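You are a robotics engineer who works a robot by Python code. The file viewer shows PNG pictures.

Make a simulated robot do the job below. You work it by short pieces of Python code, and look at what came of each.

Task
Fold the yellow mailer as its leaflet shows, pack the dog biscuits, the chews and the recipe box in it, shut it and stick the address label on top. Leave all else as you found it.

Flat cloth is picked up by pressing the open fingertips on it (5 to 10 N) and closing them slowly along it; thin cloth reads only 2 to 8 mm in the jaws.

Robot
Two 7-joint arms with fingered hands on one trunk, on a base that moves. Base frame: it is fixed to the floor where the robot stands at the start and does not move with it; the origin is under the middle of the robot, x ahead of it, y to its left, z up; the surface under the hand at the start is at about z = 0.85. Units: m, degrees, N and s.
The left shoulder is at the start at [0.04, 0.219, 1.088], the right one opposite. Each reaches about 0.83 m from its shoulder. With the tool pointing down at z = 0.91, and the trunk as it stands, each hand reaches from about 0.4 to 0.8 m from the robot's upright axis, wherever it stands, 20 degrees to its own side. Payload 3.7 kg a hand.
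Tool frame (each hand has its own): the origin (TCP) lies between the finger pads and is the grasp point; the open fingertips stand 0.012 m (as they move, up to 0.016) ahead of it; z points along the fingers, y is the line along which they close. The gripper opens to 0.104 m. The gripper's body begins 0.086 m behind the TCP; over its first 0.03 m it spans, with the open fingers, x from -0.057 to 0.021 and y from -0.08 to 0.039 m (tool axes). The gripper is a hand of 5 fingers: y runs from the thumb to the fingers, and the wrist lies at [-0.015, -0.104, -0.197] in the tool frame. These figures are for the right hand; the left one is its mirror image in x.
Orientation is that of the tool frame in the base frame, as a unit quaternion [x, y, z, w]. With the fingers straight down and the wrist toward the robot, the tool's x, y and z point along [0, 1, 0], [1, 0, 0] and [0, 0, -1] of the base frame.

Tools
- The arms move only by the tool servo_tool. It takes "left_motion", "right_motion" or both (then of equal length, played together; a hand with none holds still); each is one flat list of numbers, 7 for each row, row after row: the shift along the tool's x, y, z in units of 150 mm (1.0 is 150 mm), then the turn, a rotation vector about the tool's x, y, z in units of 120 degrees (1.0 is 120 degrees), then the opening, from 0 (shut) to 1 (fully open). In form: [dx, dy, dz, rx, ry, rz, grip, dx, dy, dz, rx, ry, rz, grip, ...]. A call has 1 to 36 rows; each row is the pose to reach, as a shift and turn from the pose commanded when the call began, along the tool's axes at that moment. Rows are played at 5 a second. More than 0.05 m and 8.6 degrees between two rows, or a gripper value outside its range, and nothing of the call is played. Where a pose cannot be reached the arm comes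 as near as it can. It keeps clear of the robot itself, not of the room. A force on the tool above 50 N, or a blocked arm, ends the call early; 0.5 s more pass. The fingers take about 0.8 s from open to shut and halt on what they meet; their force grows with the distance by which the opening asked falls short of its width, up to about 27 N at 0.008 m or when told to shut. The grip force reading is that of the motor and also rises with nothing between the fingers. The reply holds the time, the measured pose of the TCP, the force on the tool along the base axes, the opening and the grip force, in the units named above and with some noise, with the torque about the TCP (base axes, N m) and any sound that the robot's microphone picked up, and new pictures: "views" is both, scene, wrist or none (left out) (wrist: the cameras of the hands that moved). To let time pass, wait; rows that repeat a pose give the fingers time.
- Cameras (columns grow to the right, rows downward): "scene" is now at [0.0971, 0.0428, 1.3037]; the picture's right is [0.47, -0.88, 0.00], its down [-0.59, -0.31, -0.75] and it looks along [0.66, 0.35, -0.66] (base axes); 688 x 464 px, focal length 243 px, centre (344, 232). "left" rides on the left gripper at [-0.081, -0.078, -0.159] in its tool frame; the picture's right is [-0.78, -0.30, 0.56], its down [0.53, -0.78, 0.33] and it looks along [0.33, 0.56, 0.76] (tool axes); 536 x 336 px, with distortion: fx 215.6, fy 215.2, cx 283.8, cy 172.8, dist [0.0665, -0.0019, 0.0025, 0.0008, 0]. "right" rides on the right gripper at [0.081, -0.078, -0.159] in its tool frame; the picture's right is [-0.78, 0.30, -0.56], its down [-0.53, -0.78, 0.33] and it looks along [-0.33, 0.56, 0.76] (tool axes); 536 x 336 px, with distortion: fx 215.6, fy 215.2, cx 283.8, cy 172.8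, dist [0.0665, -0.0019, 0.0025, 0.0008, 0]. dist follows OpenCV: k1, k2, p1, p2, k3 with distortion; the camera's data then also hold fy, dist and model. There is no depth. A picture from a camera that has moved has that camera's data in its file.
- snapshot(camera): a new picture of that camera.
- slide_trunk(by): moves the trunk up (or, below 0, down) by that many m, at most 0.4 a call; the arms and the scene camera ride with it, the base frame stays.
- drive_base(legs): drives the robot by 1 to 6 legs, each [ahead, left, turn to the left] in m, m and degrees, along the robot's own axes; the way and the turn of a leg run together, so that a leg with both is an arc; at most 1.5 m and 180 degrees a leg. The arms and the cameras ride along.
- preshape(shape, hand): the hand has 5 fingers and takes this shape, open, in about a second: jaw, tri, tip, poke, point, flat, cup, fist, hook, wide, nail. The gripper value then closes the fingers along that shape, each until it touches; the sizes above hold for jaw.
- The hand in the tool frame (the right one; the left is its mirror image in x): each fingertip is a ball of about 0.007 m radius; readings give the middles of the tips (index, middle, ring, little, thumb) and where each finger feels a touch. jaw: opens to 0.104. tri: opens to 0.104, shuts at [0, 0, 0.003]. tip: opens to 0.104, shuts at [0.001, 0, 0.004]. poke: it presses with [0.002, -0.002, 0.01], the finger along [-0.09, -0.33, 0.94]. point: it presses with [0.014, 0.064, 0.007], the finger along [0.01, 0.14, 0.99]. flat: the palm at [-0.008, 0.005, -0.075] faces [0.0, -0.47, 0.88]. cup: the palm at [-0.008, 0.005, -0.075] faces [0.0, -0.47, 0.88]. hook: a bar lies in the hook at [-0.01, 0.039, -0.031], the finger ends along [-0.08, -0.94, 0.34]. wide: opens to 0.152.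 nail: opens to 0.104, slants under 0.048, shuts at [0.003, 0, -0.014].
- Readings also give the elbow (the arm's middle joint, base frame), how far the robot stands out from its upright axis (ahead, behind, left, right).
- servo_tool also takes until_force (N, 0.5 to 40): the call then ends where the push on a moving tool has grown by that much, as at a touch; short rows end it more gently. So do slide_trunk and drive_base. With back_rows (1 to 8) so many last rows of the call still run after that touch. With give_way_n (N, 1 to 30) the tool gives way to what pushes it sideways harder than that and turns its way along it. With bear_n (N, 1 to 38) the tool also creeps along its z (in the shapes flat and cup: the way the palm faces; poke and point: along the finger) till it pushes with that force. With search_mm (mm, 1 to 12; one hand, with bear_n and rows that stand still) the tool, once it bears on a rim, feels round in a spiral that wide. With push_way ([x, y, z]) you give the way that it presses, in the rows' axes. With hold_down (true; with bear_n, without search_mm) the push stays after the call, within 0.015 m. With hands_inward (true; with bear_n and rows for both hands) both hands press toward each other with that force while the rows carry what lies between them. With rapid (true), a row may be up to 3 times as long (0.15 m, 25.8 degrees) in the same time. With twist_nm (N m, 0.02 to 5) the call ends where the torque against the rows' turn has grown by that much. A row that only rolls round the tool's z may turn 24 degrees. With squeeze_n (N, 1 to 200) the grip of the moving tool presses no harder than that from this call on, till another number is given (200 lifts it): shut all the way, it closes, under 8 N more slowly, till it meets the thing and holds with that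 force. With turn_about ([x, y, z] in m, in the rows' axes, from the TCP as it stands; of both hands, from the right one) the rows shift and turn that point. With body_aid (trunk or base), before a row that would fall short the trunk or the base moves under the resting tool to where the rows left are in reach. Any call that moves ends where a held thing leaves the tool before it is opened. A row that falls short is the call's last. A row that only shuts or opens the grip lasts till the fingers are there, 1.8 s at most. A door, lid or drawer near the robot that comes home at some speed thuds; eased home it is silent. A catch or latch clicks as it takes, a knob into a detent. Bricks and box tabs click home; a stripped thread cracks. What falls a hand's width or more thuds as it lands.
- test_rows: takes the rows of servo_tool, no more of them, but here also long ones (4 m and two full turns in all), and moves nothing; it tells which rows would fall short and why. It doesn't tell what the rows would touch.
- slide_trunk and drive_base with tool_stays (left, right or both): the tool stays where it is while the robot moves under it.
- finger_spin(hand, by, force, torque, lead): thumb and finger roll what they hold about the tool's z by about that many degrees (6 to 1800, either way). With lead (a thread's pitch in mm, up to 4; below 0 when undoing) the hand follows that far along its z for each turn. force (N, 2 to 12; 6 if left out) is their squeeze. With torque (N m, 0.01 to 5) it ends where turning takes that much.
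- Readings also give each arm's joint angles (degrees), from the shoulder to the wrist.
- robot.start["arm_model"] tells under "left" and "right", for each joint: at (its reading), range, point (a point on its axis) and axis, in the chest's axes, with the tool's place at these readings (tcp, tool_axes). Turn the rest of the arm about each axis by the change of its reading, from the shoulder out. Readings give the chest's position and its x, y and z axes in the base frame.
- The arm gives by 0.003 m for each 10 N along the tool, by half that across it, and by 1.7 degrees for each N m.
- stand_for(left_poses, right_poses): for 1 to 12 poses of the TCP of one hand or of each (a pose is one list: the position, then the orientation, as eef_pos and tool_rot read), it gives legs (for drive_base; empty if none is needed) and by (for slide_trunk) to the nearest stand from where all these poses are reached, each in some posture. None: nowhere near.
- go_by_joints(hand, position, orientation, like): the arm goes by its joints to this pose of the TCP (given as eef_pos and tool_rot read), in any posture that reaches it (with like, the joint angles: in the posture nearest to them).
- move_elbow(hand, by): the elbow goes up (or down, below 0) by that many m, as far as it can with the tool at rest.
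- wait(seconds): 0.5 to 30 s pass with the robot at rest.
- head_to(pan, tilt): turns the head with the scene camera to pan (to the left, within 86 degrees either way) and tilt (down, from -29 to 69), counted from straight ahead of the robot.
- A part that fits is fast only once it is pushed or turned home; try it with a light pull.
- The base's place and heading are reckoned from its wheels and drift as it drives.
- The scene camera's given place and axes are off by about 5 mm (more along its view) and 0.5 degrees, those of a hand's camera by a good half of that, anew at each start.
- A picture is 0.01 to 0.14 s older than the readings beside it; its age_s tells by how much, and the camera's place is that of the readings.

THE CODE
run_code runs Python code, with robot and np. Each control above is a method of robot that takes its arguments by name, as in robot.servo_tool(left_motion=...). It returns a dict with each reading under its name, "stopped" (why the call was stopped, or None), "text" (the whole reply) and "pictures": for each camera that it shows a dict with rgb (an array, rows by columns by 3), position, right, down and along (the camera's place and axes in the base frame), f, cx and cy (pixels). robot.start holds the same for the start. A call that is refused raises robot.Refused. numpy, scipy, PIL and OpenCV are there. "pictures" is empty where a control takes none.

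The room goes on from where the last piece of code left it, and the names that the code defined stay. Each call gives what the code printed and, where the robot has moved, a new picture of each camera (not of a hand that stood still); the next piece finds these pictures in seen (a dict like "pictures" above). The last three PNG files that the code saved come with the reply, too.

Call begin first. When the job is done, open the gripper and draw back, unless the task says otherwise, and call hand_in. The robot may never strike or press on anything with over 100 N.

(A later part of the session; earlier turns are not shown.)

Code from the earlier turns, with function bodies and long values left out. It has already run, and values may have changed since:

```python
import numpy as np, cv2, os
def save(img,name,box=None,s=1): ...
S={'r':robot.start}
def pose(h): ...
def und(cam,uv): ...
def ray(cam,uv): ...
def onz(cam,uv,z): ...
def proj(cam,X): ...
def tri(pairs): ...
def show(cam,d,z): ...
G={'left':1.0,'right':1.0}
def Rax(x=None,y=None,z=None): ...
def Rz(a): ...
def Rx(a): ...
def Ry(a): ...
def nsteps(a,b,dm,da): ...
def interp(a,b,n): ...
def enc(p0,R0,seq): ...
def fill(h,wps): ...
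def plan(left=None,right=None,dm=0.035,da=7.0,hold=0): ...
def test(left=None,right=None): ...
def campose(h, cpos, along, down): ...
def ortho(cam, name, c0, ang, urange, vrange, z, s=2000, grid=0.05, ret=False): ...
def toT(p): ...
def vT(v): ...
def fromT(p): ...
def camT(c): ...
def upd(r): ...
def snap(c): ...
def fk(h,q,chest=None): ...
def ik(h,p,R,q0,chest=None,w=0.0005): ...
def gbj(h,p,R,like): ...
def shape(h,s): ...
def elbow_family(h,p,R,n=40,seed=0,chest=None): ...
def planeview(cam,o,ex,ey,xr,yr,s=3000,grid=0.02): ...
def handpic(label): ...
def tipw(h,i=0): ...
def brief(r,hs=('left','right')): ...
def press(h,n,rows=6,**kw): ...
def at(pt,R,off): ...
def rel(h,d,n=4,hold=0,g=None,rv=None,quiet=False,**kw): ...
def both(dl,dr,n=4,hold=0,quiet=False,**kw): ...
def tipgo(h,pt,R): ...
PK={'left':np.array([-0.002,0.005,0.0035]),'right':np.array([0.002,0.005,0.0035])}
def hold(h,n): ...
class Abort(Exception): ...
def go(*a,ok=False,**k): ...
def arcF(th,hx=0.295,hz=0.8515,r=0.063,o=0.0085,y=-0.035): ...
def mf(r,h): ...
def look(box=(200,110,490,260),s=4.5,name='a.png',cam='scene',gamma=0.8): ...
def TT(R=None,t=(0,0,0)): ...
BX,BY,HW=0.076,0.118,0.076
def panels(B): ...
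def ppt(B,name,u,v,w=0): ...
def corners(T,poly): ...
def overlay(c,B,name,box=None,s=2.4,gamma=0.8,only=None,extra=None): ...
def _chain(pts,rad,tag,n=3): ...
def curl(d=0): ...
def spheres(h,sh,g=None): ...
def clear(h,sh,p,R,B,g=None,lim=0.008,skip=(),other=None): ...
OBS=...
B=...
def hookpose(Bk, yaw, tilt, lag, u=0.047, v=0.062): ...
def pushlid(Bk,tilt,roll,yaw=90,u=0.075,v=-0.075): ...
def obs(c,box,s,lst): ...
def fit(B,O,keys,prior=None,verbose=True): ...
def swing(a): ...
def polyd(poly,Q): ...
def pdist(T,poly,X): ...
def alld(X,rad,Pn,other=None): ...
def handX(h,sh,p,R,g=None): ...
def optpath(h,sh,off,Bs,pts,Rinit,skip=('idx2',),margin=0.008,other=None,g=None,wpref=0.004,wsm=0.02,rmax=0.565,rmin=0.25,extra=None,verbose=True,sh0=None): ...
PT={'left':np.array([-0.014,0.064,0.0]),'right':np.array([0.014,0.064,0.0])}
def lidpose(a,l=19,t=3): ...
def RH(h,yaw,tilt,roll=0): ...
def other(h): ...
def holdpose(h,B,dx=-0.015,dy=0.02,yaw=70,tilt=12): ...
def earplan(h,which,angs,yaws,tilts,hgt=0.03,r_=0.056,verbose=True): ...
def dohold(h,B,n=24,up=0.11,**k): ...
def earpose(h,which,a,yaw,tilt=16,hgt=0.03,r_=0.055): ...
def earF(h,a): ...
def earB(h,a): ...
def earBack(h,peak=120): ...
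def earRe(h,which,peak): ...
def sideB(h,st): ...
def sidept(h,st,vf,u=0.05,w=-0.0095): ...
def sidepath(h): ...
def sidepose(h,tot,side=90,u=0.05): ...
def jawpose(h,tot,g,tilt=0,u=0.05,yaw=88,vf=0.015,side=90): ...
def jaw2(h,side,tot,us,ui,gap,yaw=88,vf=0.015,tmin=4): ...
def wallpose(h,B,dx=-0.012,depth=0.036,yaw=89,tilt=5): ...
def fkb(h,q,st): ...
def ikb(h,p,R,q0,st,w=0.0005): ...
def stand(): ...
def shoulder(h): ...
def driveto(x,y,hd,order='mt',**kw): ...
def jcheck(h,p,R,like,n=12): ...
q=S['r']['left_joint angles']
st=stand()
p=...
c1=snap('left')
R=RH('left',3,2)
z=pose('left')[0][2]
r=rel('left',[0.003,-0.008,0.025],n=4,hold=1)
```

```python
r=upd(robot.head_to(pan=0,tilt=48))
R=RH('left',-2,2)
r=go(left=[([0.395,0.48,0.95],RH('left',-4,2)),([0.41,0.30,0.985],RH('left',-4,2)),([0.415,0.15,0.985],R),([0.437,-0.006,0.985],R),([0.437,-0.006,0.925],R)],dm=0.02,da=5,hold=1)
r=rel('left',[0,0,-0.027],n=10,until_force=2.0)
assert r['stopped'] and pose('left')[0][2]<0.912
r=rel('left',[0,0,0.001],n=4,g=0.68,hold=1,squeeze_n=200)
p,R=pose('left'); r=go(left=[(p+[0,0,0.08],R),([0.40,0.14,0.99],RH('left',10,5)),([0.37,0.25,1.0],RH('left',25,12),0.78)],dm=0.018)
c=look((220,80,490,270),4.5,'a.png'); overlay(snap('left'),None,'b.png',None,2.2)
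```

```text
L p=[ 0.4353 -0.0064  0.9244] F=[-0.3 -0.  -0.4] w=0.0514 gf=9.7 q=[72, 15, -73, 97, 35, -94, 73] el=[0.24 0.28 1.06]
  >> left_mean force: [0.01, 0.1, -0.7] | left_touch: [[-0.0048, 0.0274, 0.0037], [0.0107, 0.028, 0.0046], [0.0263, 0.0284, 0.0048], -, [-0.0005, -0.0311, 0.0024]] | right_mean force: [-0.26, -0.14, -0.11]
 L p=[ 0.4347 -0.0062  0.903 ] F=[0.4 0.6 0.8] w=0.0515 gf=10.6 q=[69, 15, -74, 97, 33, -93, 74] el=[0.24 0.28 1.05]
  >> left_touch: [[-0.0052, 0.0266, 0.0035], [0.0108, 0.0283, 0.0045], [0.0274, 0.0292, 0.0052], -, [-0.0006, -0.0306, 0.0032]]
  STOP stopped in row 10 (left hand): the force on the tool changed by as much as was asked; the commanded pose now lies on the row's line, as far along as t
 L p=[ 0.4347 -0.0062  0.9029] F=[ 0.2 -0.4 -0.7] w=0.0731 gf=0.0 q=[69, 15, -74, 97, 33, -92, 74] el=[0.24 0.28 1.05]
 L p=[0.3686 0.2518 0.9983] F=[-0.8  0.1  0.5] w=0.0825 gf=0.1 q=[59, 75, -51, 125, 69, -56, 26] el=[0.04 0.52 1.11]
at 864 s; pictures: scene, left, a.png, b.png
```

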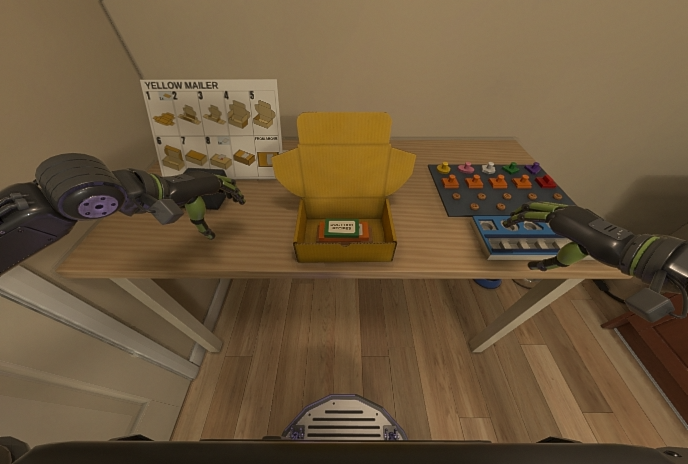

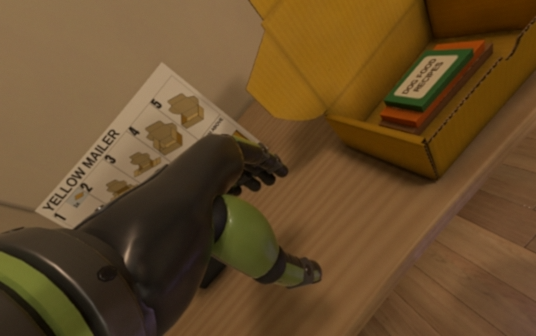

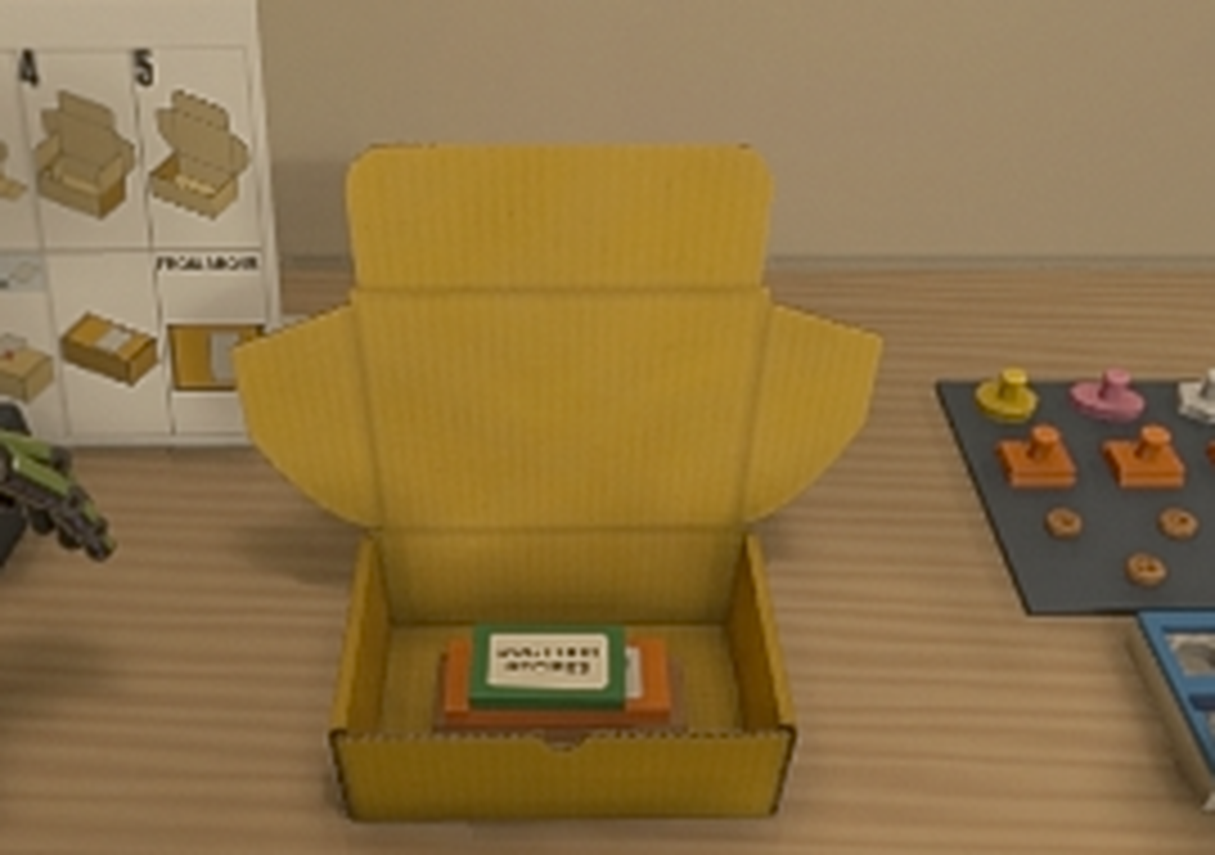

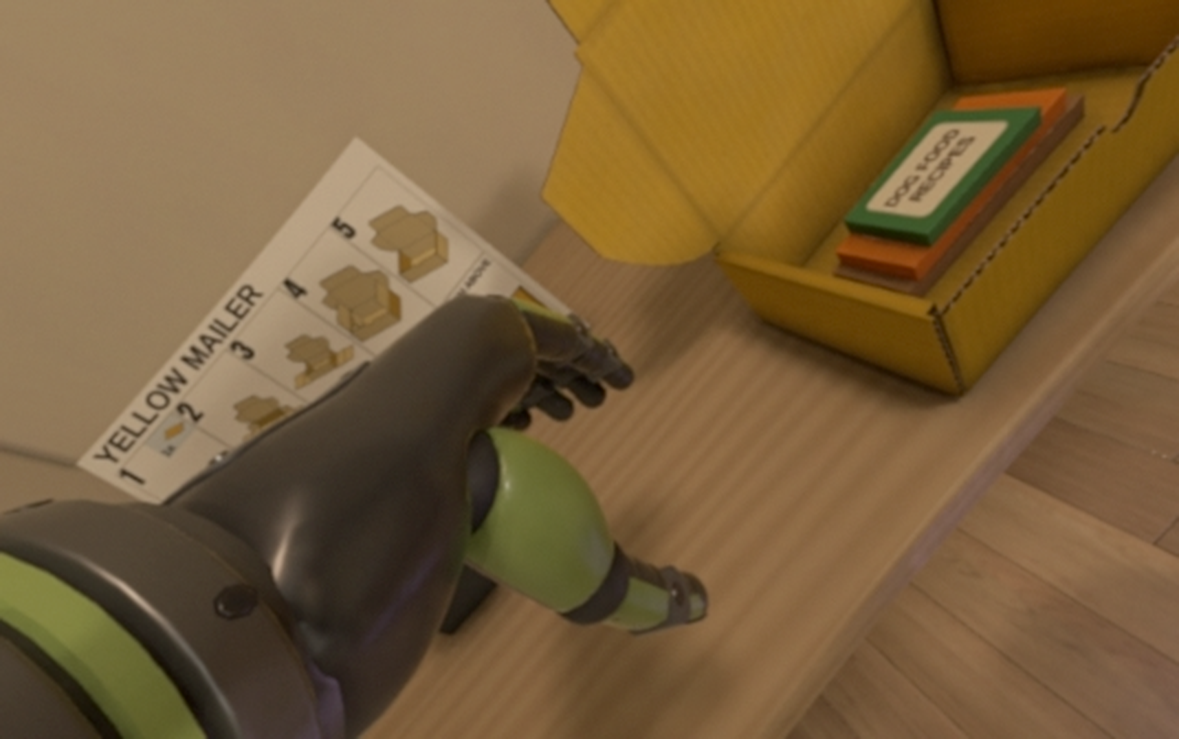

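```python
bx=(220,80,490,270); cs=c; cl=snap('left')
O=obs(cs,bx,4.5,[('front',HW-.011,0,(564,748)),('sR',HW,-BX,(795,730)),('lid',.148,.107,(353,289)),('lid',.148,-.107,(769,288)),('sL',HW,BX,(331,733)),('sR',HW,BX,(759,535)),('sL',HW,-BX,(362,535)),('dL',.068,-.113,(232,349)),('dR',.068,.113,(882,337))])
O+=obs(cl,None,2.2,[('sL',HW,BX,(931,315)),('sL',HW,-BX,(718,258)),('front',HW-.011,0,(1128,118)),('dL',.068,-.113,(542,190)),('lid',.148,.107,(576,55))])
B2=fit(B,O,['x','y','yaw','lid','dL','dR']); B.update({k:B2[k] for k in ('x','y','yaw','lid','dL','dR')})
OBS['goods']=((0.406,-0.073,0.853),(0.464,0.073,0.871)); OBS['goods2']=((0.408,-0.064,0.871),(0.463,0.064,0.889)); OBS['goods3']=((0.408,-0.04,0.889),(0.463,0.05,0.907))
LA=3
def propR(yaw=58,droop=8): return Rz(B['yaw'])*Rz(-yaw)*Ry(-droop)*Rax(y=[0,1,0],z=[1,0,0])
Rp=propR(); Pp=at(ppt(dict(B,lid=LA),'lid',0.116,0,0.0085),Rp,PT['left'])
print('prop',Pp.round(3),ik('left',Pp,Rp,[30,30,-30,120,0,0,0]),ik('left',Pp,Rp,S['r']['left_joint angles']))
TS=[(B['lid'],0),(LA,5),(LA,25),(LA,45),(LA,65),(LA,85),(LA,102)]
Rr=Rz(B['yaw'])*RH('right',35,26); TP=[]; q=[60,40,-30,110,70,-70,20]
for l,t in TS:
    b=dict(B,lid=l,tuck=t); p=at(ppt(b,'tuck',0.055,0,-0.0095),Rr,PK['right']); TP.append((p,Rr)); q,e,ea,el=ik('right',p,Rr,q)
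    print(l,t,p.round(3),q.round(),e,el.round(2),clear('right','poke',p,Rr,b,lim=0.006,other=('left','point',Pp,Rp)),clear('left','point',Pp,Rp,b,lim=0.008))
```

```text
{'x': 0.4326, 'y': -0.0047, 'yaw': 0.7, 'lid': -6.5, 'dL': -7.3, 'dR': -14.4}
 res mm [2.5 3.2 1.6 1.4 3.2 1.4 3.8 2.5 2.2 2.4 4.3 5.6 5.1 2.3]
prop [ 0.445 -0.04   1.03 ] (array([  4.9, -21. , -14. , 111.2,  11.3, -26.9,  66.2]), 0.0, 0.0, array([-0.01 ,  0.099,  0.86 ])) (array([  4.9, -21. , -14. , 111.2,  11.3, -26.9,  66.2]), 0.0, 0.0, array([-0.01 ,  0.099,  0.86 ]))
-6.545708734957996 0 [ 0.542 -0.008  1.129] [ 76.  17. -45.  83.  51. -66.  15.] 0.0 [ 0.25 -0.3   1.09] {'idx1-tuck': -1, 'idx2-tuck': 0, 'mid1-tuck': 6} {}
3 5 [ 0.504 -0.009  1.133] [ 74.  20. -44.  94.  50. -71.  21.] 0.0 [ 0.24 -0.32  1.08] {'idx1-tuck': 4, 'idx2-tuck': 1} {'idx1-lid': 5, 'idx2-lid': 0}
3 25 [ 0.485 -0.009  1.131] [ 73.  21. -44.  99.  49. -73.  24.] 0.0 [ 0.24 -0.32  1.08] {'idx2-tuck': 1, 'thb1-tuck': 6} {'idx1-lid': 5, 'idx2-lid': 0}
3 45 [ 0.467 -0.009  1.122] [ 71.  23. -44. 104.  48. -74.  26.] 0.0 [ 0.23 -0.33  1.07] {'idx2-tuck': 1} {'idx1-lid': 5, 'idx2-lid': 0}
3 65 [ 0.454 -0.009  1.108] [ 69.  24. -45. 108.  46. -74.  28.] 0.0 [ 0.22 -0.34  1.06] {'idx2-tuck': 1} {'idx1-lid': 5, 'idx2-lid': 0}
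3 85 [ 0.447 -0.01   1.09 ] [ 66.  25. -45. 110.  44. -73.  29.] 0.0 [ 0.22 -0.34  1.04] {'idx2-tuck': 1} {'idx1-lid': 5, 'idx2-lid': 0}
3 102 [ 0.445 -0.01   1.073] [ 64.  26. -46. 111.  43. -72.  29.] 0.0 [ 0.21 -0.35  1.03] {'idx2-tuck': 1, 'idx2-OTHER': 3} {'idx1-lid': 5, 'idx2-lid': 0, 'thb1-tuck': 6, 'thb2-tuck': 8}
at 864 s; pictures: none, as the robot has not moved
```

```python
B.update(x=0.432,y=-0.003,yaw=0.5,dL=-6,dR=-12)
TP=[(at(ppt(dict(B,lid=l,tuck=t),'tuck',0.055,0,-0.0095),Rr,PK['right']),Rr) for l,t in TS]
def search(h,sh,off,pt,Bs,cands,q0,oth=None,g=None,skip=('idx2',),top=8,st=None):
    C,rad,tag=spheres(h,sh,g); keep=np.array([t not in skip for t in tag]); Pns=[panels(b) for b in Bs]; res=[]
    far=np.linalg.norm(C[keep]-off,axis=1)>0.025
    for c_ in cands:
        R=c_[1]; p=at(pt,R,off); X=R.apply(C[keep])+p
        d=min(alld(X,rad[keep],Pn,None if oth is None else oth[i])[far].min() for i,Pn in enumerate(Pns))
        if d>0.003: res.append((d,c_[0],p,R))
    out=[]
    for d,nm,p,R in res:
        q,e,ea,el=ik(h,p,R,q0)
        if e<0.001: out.append((round(d*1000),nm,q.round().astype(int).tolist(),el.round(2),p,R))
    return out
Bs=[dict(B,lid=l,tuck=t) for l,t in TS[1:]]; oth=[handX('right','poke',*tp) for tp in TP[1:]]
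cands=[((y,t,ro),RH('left',y,t)*Rz(ro)) for y in (35,50,65) for t in (65,75,85) for ro in (-40,-20,0,20,40)]
out=search('left','point',PT['left'],ppt(dict(B,lid=LA),'lid',0.11,0,0.0085),Bs,cands,S['r']['left_joint angles'],oth)
for o in out: print(o[:4])
```

```text
(3, (35, 65, 0), [22, 20, -30, 104, 28, -9, 2], array([0.08, 0.32, 0.88]))
(6, (35, 75, -40), [37, 22, -65, 104, -58, -54, 129], array([0.13, 0.32, 0.92]))
at 864 s; pictures: none, as the robot has not moved
```

```python
for hh in (0.11,0.10):
  for y,t in ((30,62),(30,68),(35,65),(25,65),(40,62)):
    R=RH('left',y,t); p=at(ppt(dict(B,lid=LA),'lid',hh,0,0.0085),R,PT['left'])
    print(hh,y,t,(p+R.apply([0.015,-0.104,-0.197])).round(2),[ {k:v for k,v in clear('left','point',p,R,Bs[i],lim=0.012,other=('right','poke')+TP[i+1]).items() if k not in('idx2-lid','idx1-lid')} for i in (0,4,5)])
```

```text
0.11 30 62 [0.29 0.15 0.98] [{}, {}, {'idx0-tuck': -1, 'idx1-tuck': 6, 'mid0-tuck': 12, 'palm0-tuck': -1, 'idx0-OTHER': 5, 'idx1-OTHER': 8}]
0.11 30 68 [0.3  0.15 0.96] [{'wrist0-front': 7, 'wrist1-front': 9, 'wrist0-eFL': 9, 'wrist1-eFL': 11, 'wrist0-sL': 7, 'wrist1-sL': 9, 'wrist0-tL': 8, 'wrist1-tL': 10, 'wrist0-iL': 9}, {'wrist0-front': 7, 'wrist1-front': 9, 'wrist0-eFL': 9, 'wrist1-eFL': 11, 'wrist0-sL': 7, 'wrist1-sL': 9, 'wrist0-tL': 8, 'wrist1-tL': 10, 'wrist0-iL': 9}, {'wrist0-front': 7, 'wrist1-front': 9, 'wrist0-eFL': 9, 'wrist1-eFL': 11, 'idx0-tuck': 6, 'idx1-tuck': 9, 'palm0-tuck': 8, 'wrist0-sL': 7, 'wrist1-sL': 9, 'wrist0-tL': 8, 'wrist1-tL': 10, 'wrist0-iL': 9, 'idx0-OTHER': 8, 'idx1-OTHER': 10}]
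0.11 35 65 [0.31 0.16 0.97] [{}, {}, {'idx0-tuck': 3, 'idx1-tuck': 8, 'palm0-tuck': 4, 'idx0-OTHER': 9, 'idx1-OTHER': 11}]
0.11 25 65 [0.28 0.13 0.97] [{}, {}, {'idx0-tuck': 2, 'idx1-tuck': 7, 'palm0-tuck': 4, 'idx0-OTHER': 4, 'idx1-OTHER': 7}]
0.11 40 62 [0.32 0.18 0.98] [{}, {}, {'idx0-tuck': 1, 'idx1-tuck': 6, 'palm0-tuck': -1, 'idx0-OTHER': 11}]
0.1 30 62 [0.29 0.15 0.97] [{}, {}, {'idx0-tuck': 9, 'palm0-tuck': 9}]
0.1 30 68 [0.3  0.15 0.95] [{'wrist0-front': -2, 'wrist1-front': 2, 'wrist0-eFL': 0, 'wrist1-eFL': 3, 'wrist0-sL': -2, 'wrist1-sL': 1, 'wrist0-tL': -1, 'wrist1-tL': 3, 'wrist0-iL': 0, 'wrist1-iL': 6}, {'wrist0-front': -2, 'wrist1-front': 2, 'wrist0-eFL': 0, 'wrist1-eFL': 3, 'wrist0-sL': -2, 'wrist1-sL': 1, 'wrist0-tL': -1, 'wrist1-tL': 3, 'wrist0-iL': 0, 'wrist1-iL': 6}, {'wrist0-front': -2, 'wrist1-front': 2, 'wrist0-eFL': 0, 'wrist1-eFL': 3, 'wrist0-sL': -2, 'wrist1-sL': 1, 'wrist0-tL': -1, 'wrist1-tL': 3, 'wrist0-iL': 0, 'wrist1-iL': 6}]
0.1 35 65 [0.31 0.16 0.96] [{'wrist0-sL': 10, 'wrist0-tL': 10}, {'wrist0-sL': 10, 'wrist0-tL': 10}, {'wrist0-sL': 10, 'wrist0-tL': 10}]
0.1 25 65 [0.28 0.13 0.96] [{'wrist0-front': 10, 'wrist0-sL': 12, 'wrist0-tL': 11, 'wrist0-iL': 11}, {'wrist0-front': 10, 'wrist0-sL': 12, 'wrist0-tL': 11, 'wrist0-iL': 11}, {'wrist0-front': 10, 'idx0-tuck': 12, 'wrist0-sL': 12, 'wrist0-tL': 11, 'wrist0-iL': 11, 'idx0-OTHER': 12}]
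0.1 40 62 [0.32 0.18 0.97] [{}, {}, {'idx0-tuck': 10, 'palm0-tuck': 9}]
at 864 s; pictures: none, as the robot has not moved
```

```python
shape('right','poke'); G['right']=0; shape('left','point'); G['left']=0
p=np.array([0.36,-0.30,1.10]); q1,P=jcheck('right',p,Rr,[50,50,-30,120,70,-60,10])
assert P[:,2].min()>0.96 and P[:,1].max()<-0.24
r=gbj('right',p,Rr,q1)
Rp=RH('left',35,62); Pp=at(ppt(dict(B,lid=LA),'lid',0.10,0,0.0085),Rp,PT['left'])
r=go(left=[(Pp+[-0.10,0.16,0.03],Rp),(Pp+[-0.03,0.02,0.01],Rp),(Pp,Rp)],dm=0.02,da=6)
r=go(right=[([0.43,-0.12,1.19],Rr),(TP[0][0]+[0.018,0,0.06],Rr),(TP[0][0]+[0.018,0,0.003],Rr)],dm=0.02,hold=1)
c=look((200,40,500,270),4,'a.png'); overlay(snap('left'),B,'b.png',None,2.2);overlay(snap('right'),B,'c.png',None,2.2)
```

```text
right poke 0.0 [[0.0023, 0.0041, 0.0039], [-0.0094, -0.0031, -0.0441], [-0.0247, -0.0071, -0.0525], [-0.0384, -0.0081, -0.0545], [0.0106, -0.0001, -0.0381]]
left point 0.0 [[-0.0145, 0.066, -0.0012], [0.01, -0.0062, -0.0556], [0.0257, -0.0107, -0.057], [0.0366, -0.0107, -0.0633], [-0.0195, 0.0346, -0.0279]]
q1 [ 27.1  61.8   8.8 118.   87.8 -71.8  -5. ] 0.0 0.0 [ 0.028 -0.503  1.028] 
 tcp lo [ 0.295 -0.343  1.002] hi [ 0.375 -0.291  1.1  ] maxrot 11 
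 elbow lo [-0.1  -0.54  1.03] hi [ 0.03 -0.5   1.29]
 R p=[ 0.3618 -0.3002  1.1011] F=[-0.3 -0.5  0.1] w=0.0 gf=0.0 q=[23, 79, 1, 118, 98, -54, -6] el=[-0.02 -0.53  1.1 ]
 L p=[0.4819 0.0235 0.9731] F=[-0.3  0.3  0.8] w=0.096 gf=0.0 q=[33, 33, -48, 105, -32, -15, 76] el=[0.11 0.38 0.93]
  off left [ 0.0012 -0.0027  0.0015] 0.3
 R p=[ 0.5566 -0.0052  1.1393] F=[ 1.  -1.6 10.1] w=0.0 gf=0.2 q=[79, 17, -46, 79, 53, -64, 13] el=[ 0.25 -0.3   1.1 ]
  >> right_touch: [-, -, -, -, [0.0032, -0.0242, -0.0215]]
  off right [-0.0031  0.0019  0.0069] 0.6
at 878 s; pictures: scene, right, left, a.png, b.png, c.png
```

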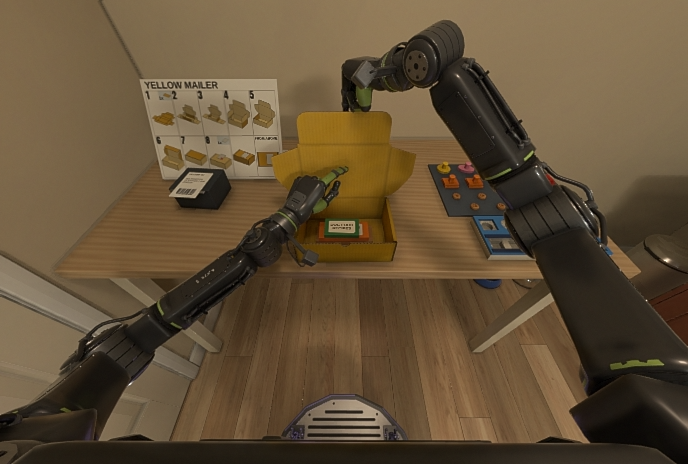

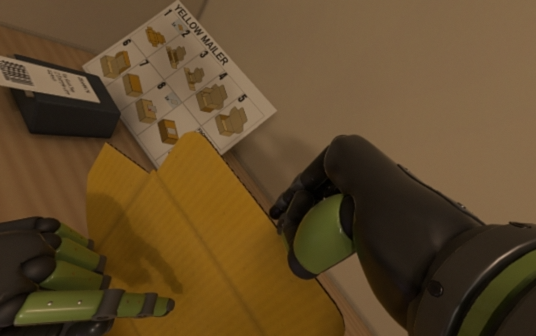

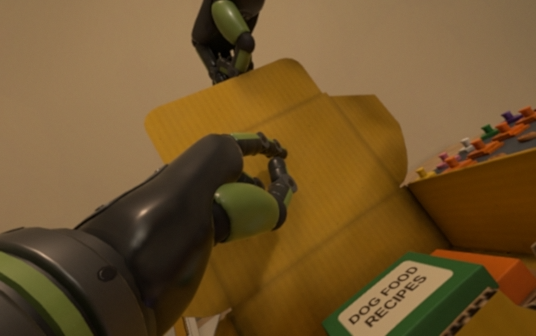

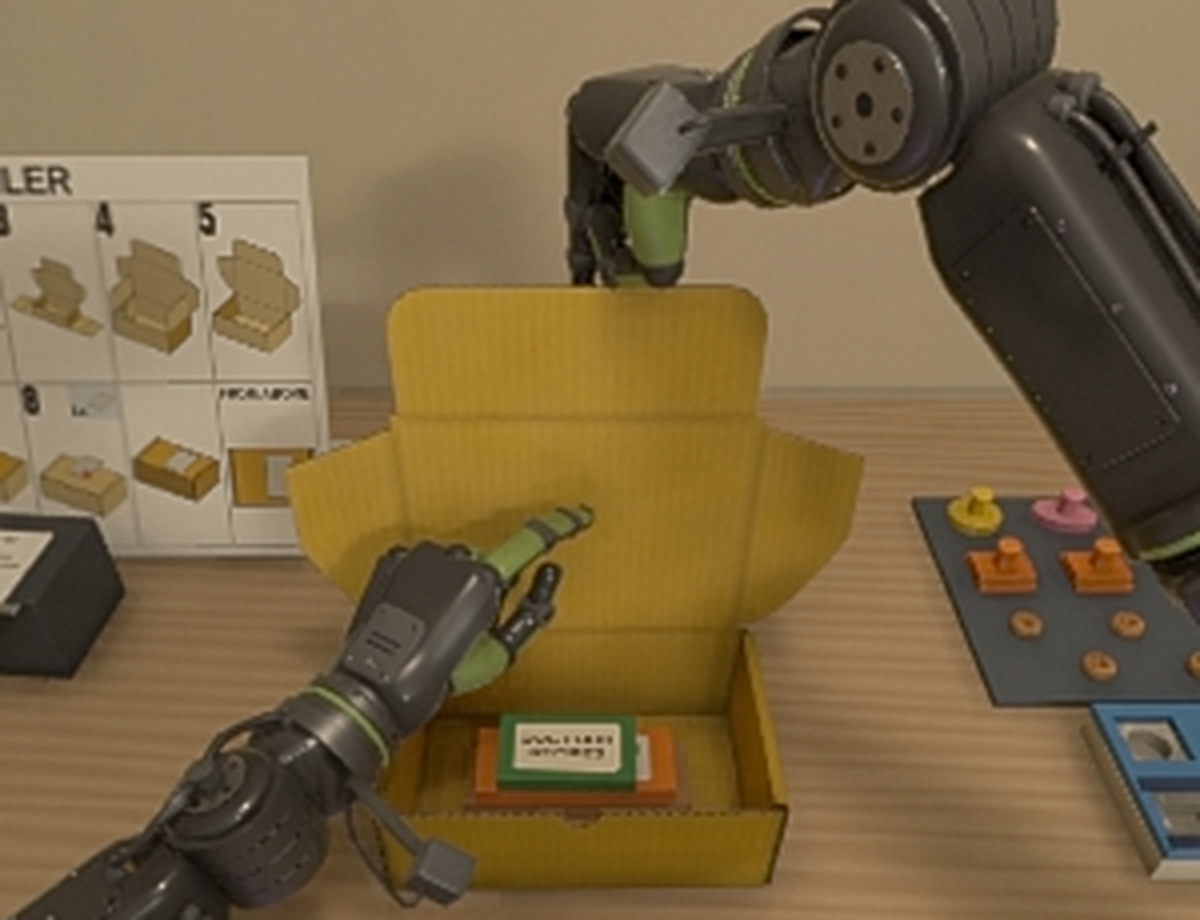

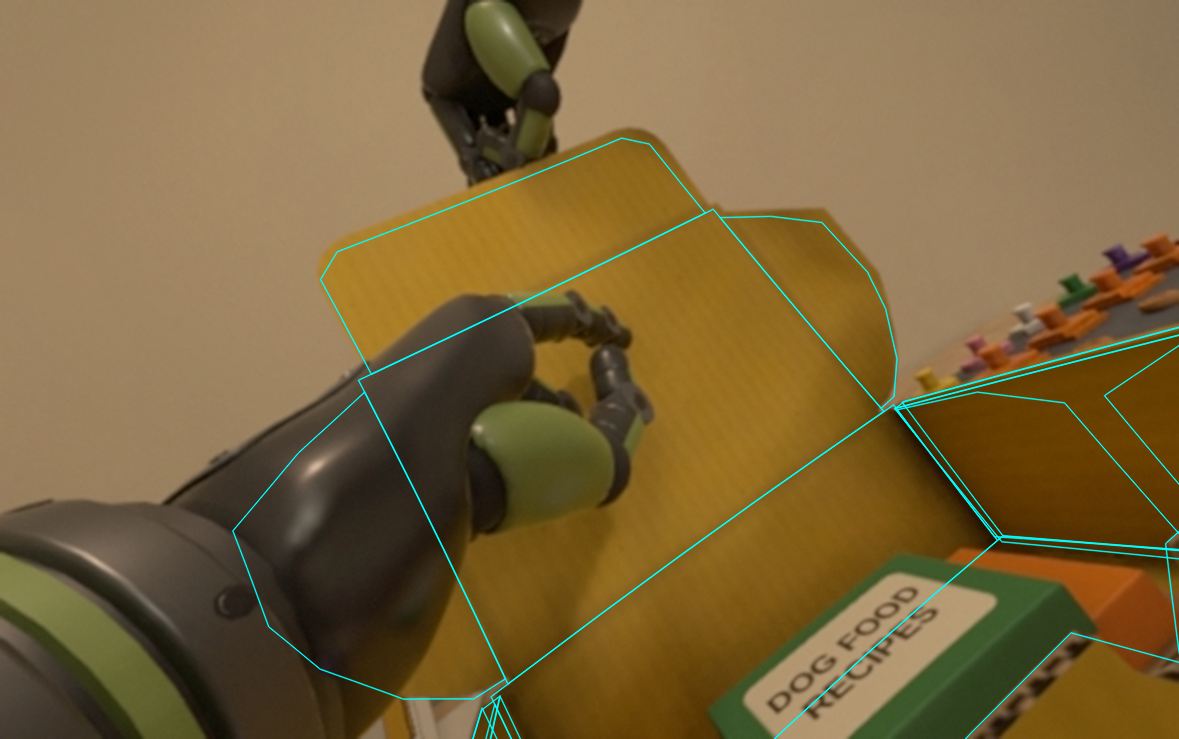

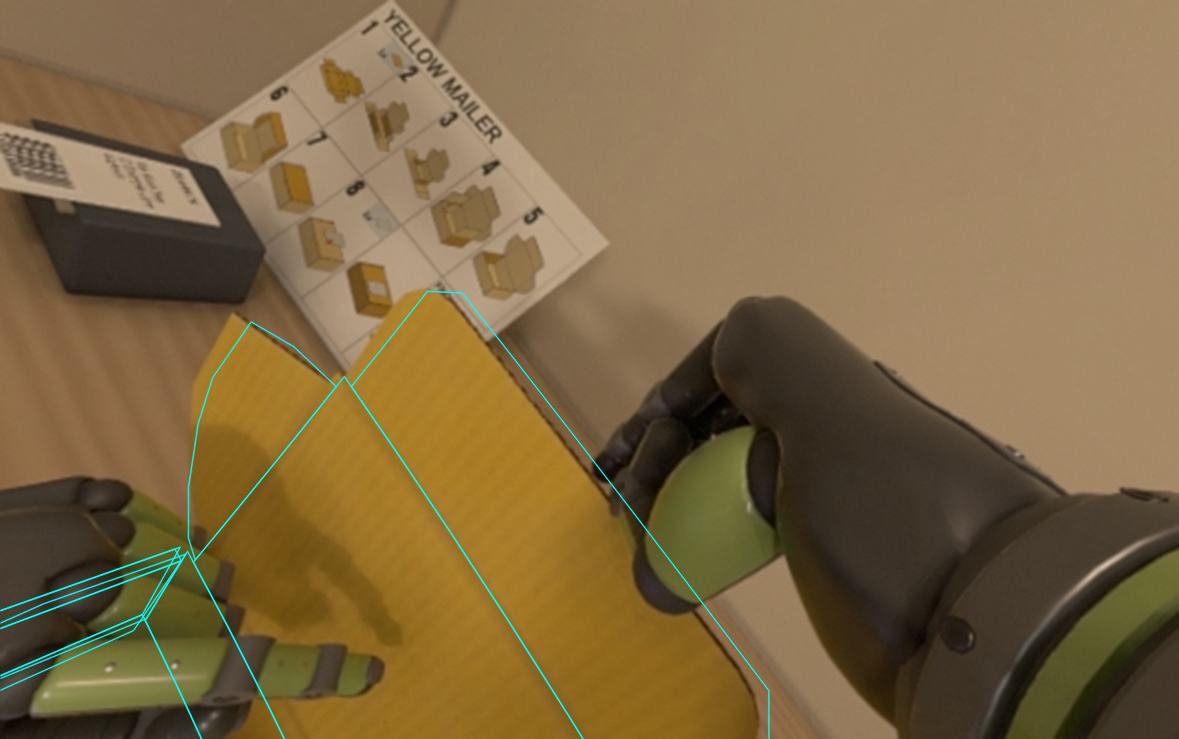

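```python
r=rel('right',[0,0,0.015],n=2,hold=1)
Rr=Rz(B['yaw'])*RH('right',35,8)
TS=[(B['lid'],0),(LA,5),(LA,25),(LA,45),(LA,65),(LA,85),(LA,100)]
TP=[(at(ppt(dict(B,lid=l,tuck=t),'tuck',0.057,0,-0.0095),Rr,PK['right']),Rr) for l,t in TS]
r=go(right=[(TP[0][0]+[0.014,0,0.025],Rr),(TP[0][0]+[0.014,0,0.001],Rr)],dm=0.008,da=4,hold=1)
assert abs(r['right_contact_force'][2])<3
r=go(right=TP[:4],dm=0.006,hold=1); brief(r,['left'])
c=look((200,40,500,270),4,'a.png'); overlay(snap('left'),dict(B,lid=LA,tuck=45),'b.png',None,2.2)
```

```text
R p=[ 0.5568 -0.0052  1.1489] F=[-0.8 -0.1  0.4] w=0.0 gf=0.0 q=[80, 16, -46, 78, 54, -65, 13] el=[ 0.25 -0.3   1.11]
 R p=[ 0.5584 -0.0078  1.1328] F=[-0.1 -0.8  0. ] w=0.0 gf=0.1 q=[90, 8, -49, 58, 61, -79, 6] el=[ 0.26 -0.25  1.16]
 R p=[ 0.4655 -0.0077  1.127 ] F=[ 4.1 -0.5  0.6] w=0.0 gf=0.0 q=[84, 18, -50, 88, 61, -87, 24] el=[ 0.25 -0.3   1.13]
  >> left_touch: [[-0.0106, 0.0675, 0.0047], -, -, -, -] | right_touch: [[0.0054, -0.0042, 0.0056], -, -, -, -]
 L p=[0.4811 0.0242 0.9726] F=[-4.9  0.8 -0.4] w=0.096 gf=0.0 q=[33, 33, -48, 105, -33, -14, 76] el=[0.11 0.38 0.92]
  >> left_touch: [[-0.0106, 0.0675, 0.0047], -, -, -, -] | right_touch: [[0.0054, -0.0042, 0.0056], -, -, -, -]
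at 886 s; pictures: scene, right, a.png, b.png
```

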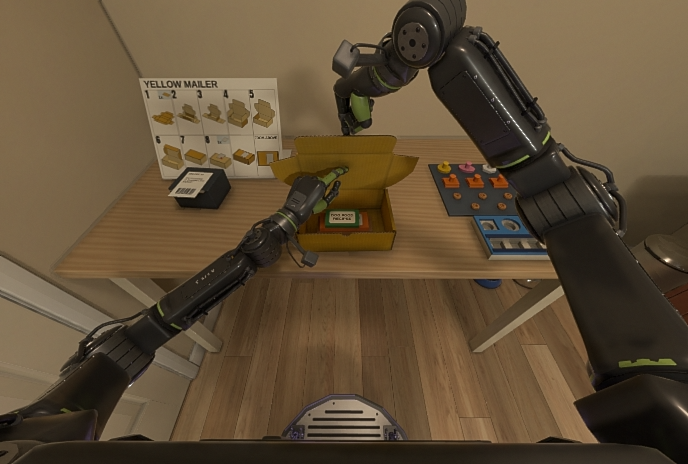

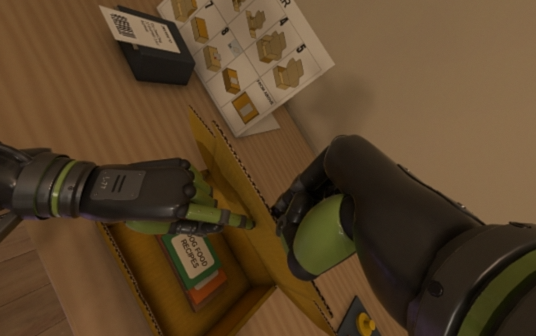

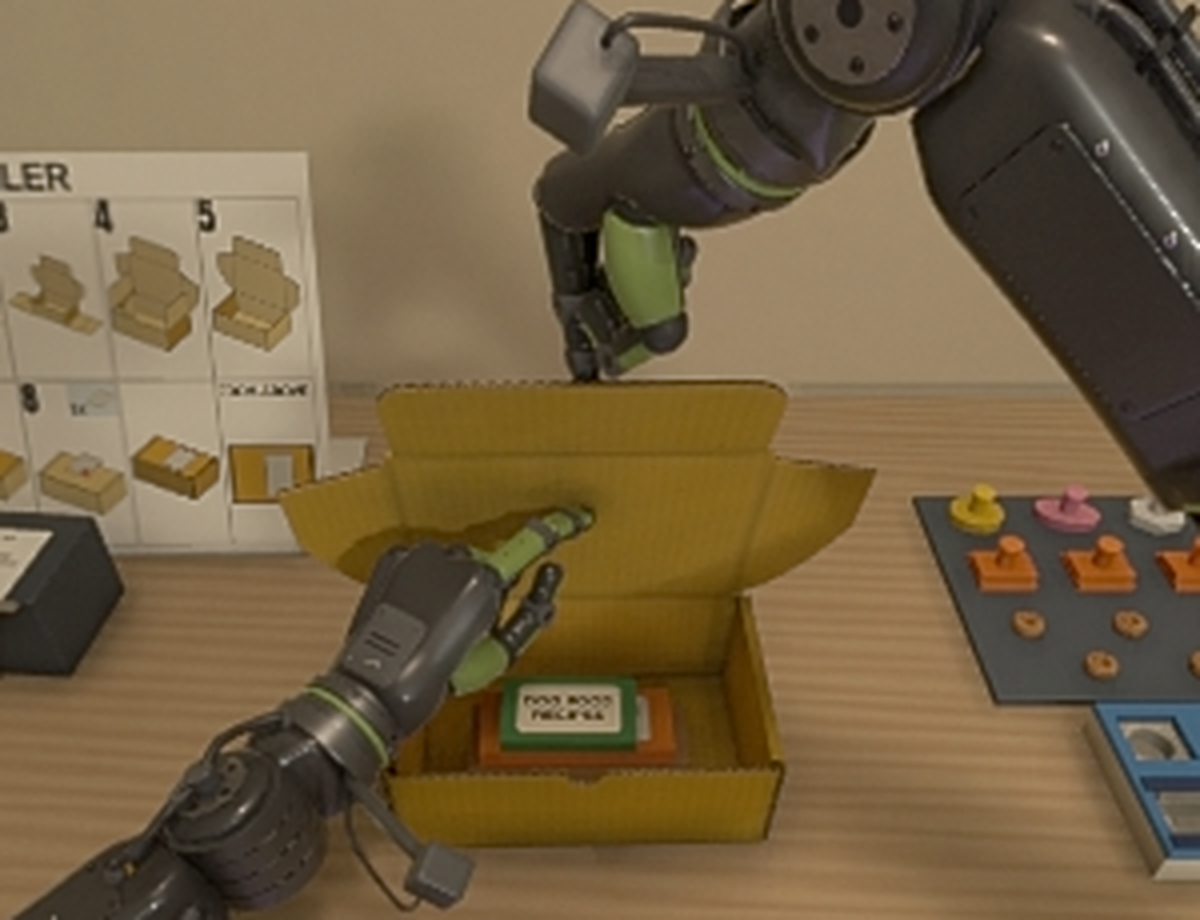

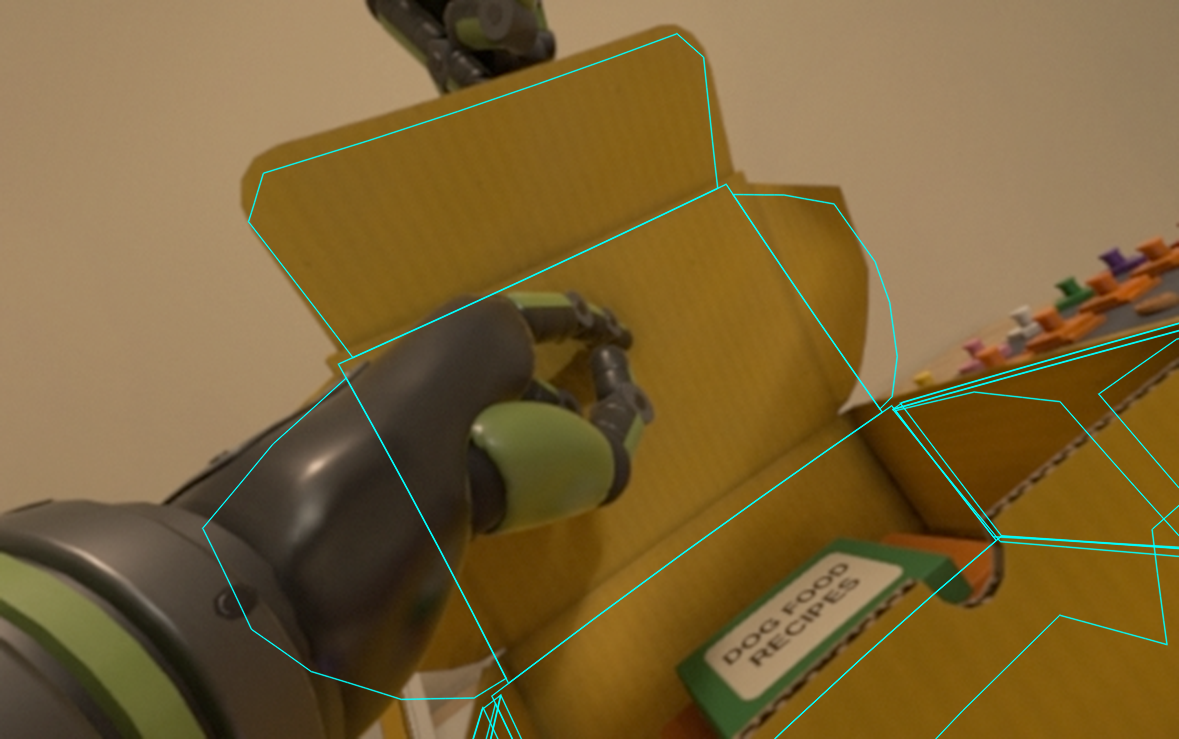

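```python
bx2=(200,40,500,270); cl=snap('left'); cr=snap('right')
O=obs(c,bx2,4,[('front',HW-.011,0,(584,783)),('sR',HW,-BX,(782,768)),('sL',HW,BX,(386,772)),('lid',.148,.107,(385,457)),('lid',.148,-.107,(776,455)),('sR',HW,BX,(750,596)),('tuck',.072,0,(584,383)),('dR',.068,.113,(876,469)),('dL',.068,-.113,(279,492))])
O+=obs(cl,None,2.2,[('lid',.148,-.107,(744,173)),('lid',.148,.107,(327,357)),('dR',.068,.113,(838,187)),('lid',0,-.107,(845,415)),('front',HW-.011,0,(985,603))])
B2=fit(dict(B,x=0.46,lid=20,tuck=20),O,['x','y','yaw','lid','tuck','dL','dR'])
overlay(cl,B2,'b.png',None,2.2); overlay(cr,B2,'c.png',None,2.2)
print(tipw('left'),tipw('right'))
def inpanel(B,name,X): return (np.linalg.inv(panels(B)[name][0])@np.r_[X,1])[:3].round(4)
print(inpanel(B2,'lid',tipw('left')),inpanel(B2,'tuck',tipw('right')))
```

```text
{'x': 0.4639, 'y': -0.0045, 'yaw': 0.6, 'lid': 19.9, 'tuck': 11.5, 'dL': -5.5, 'dR': -13.2}
 res mm [2.  2.4 2.4 2.4 1.8 7.2 0.2 4.6 2.3 3.8 6.7 9.9 3.7 2.4]
[ 0.4958 -0.0039  1.027 ] [ 0.4648 -0.0062  1.1235]
[0.1079 0.0003 0.0111] [ 0.0619 -0.0017 -0.0033]
at 886 s; pictures: b.png, c.png
```

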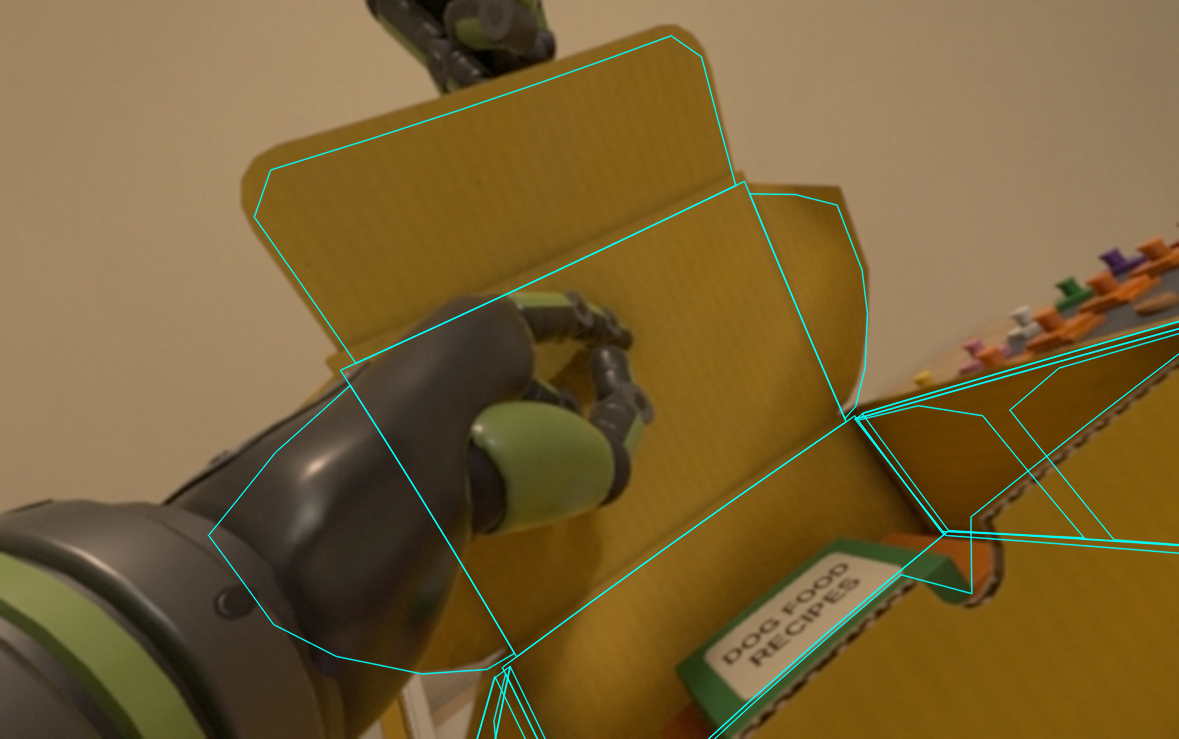

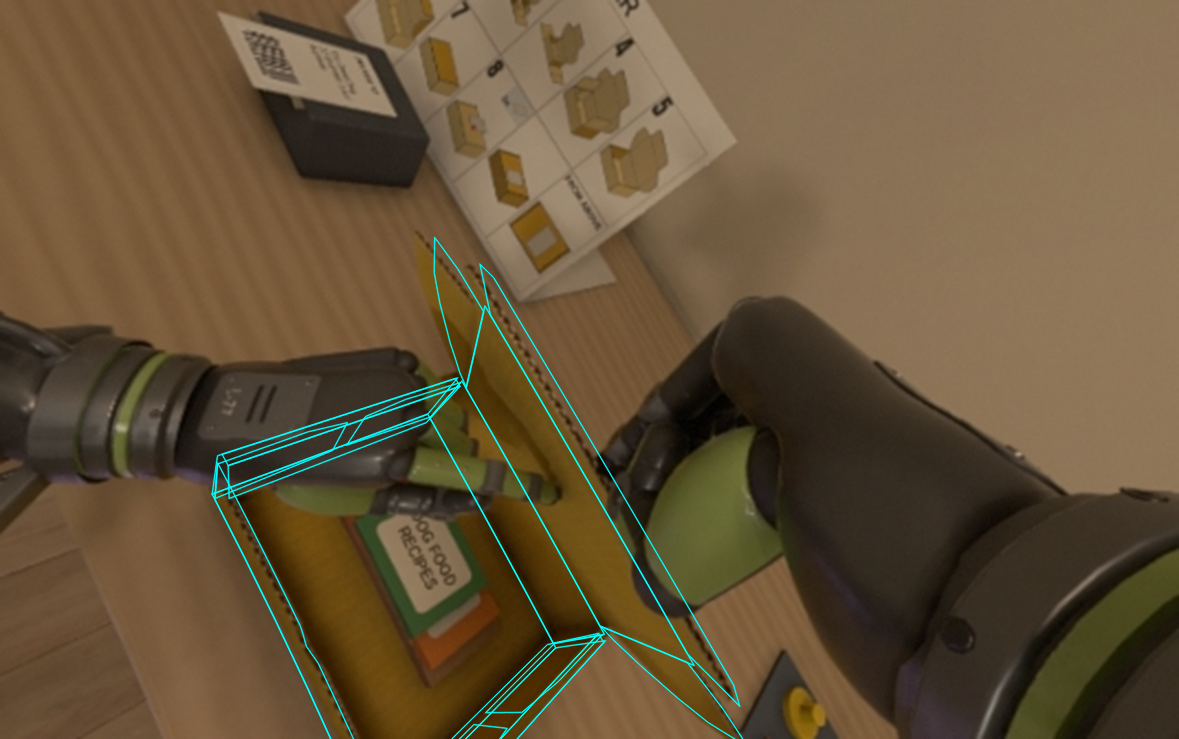

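```python
B.update(x=0.465,y=-0.0045,yaw=0.6)
def pushp(l,t,u=0.058): return at(ppt(dict(B,lid=l,tuck=t),'tuck',u,0,-0.0095),Rr,PK['right']),Rr
def propp(l,hh): return at(ppt(dict(B,lid=l),'lid',hh,0,0.0085),Rp,PT['left']),Rp
ST=[(8,0,0.137),(8,20,0.136),(8,40,0.132),(8,55,0.124),(8,70,0.113),(8,85,0.103),(8,100,0.094)]
for l,t,hh in ST:
    b=dict(B,lid=l,tuck=t); print(t,clear('left','point',*propp(l,hh),b,lim=0.007,other=('right','poke')+pushp(l,t)))
r=go(right=[pushp(14,5),pushp(2,0)],dm=0.008,hold=1); brief(r,['left'])
r=go(left=[(propp(12,0.137)[0],Rp),propp(8,0.137)],dm=0.01,hold=1)
r=go(left=[propp(l,hh) for l,t,hh in ST[:3]],right=[pushp(l,t) for l,t,hh in ST[:3]],dm=0.006,hold=1)
c=look(bx2,4,'a.png'); overlay(snap('right'),dict(B,lid=8,tuck=40),'c.png',None,2.2)
```

```text
0 {'idx2-lid': 0, 'idx2-tuck': 5}
20 {'idx2-lid': 0, 'idx2-tuck': 5}
40 {'idx2-lid': 0, 'idx1-tuck': 7}
55 {'idx2-lid': 0}
70 {'idx2-lid': 0}
85 {'idx2-lid': 0}
100 {'idx2-lid': 0}
 R p=[ 0.5443 -0.008   1.1361] F=[0.6 0.1 0.9] w=0.0 gf=0.3 q=[90, 10, -50, 63, 61, -80, 8] el=[ 0.26 -0.26  1.16]
 L p=[0.4819 0.0245 0.9726] F=[ 0.1 -0.4 -0.1] w=0.096 gf=0.1 q=[33, 33, -48, 105, -32, -15, 76] el=[0.11 0.38 0.92]
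 L p=[0.4993 0.0254 1.0072] F=[ 0.3 -0.3 -0.3] w=0.096 gf=0.1 q=[42, 34, -52, 105, -25, -18, 75] el=[0.14 0.39 0.96]
 L p=[0.5005 0.0232 1.0025] F=[-6.1  0.9  0.1] w=0.096 gf=0.0 q=[40, 33, -50, 104, -27, -16, 75] el=[0.13 0.38 0.94]
 R p=[ 0.4871 -0.0086  1.1257] F=[ 4.2 -1.1  1.4] w=0.0 gf=0.1 q=[85, 16, -51, 83, 60, -85, 21] el=[ 0.25 -0.3   1.14]
  >> left_touch: [[-0.0108, 0.0683, 0.0049], -, -, -, -] | right_touch: [[0.0033, -0.0022, 0.0059], -, -, -, -]
at 894 s; pictures: scene, right, left, a.png, c.png
```

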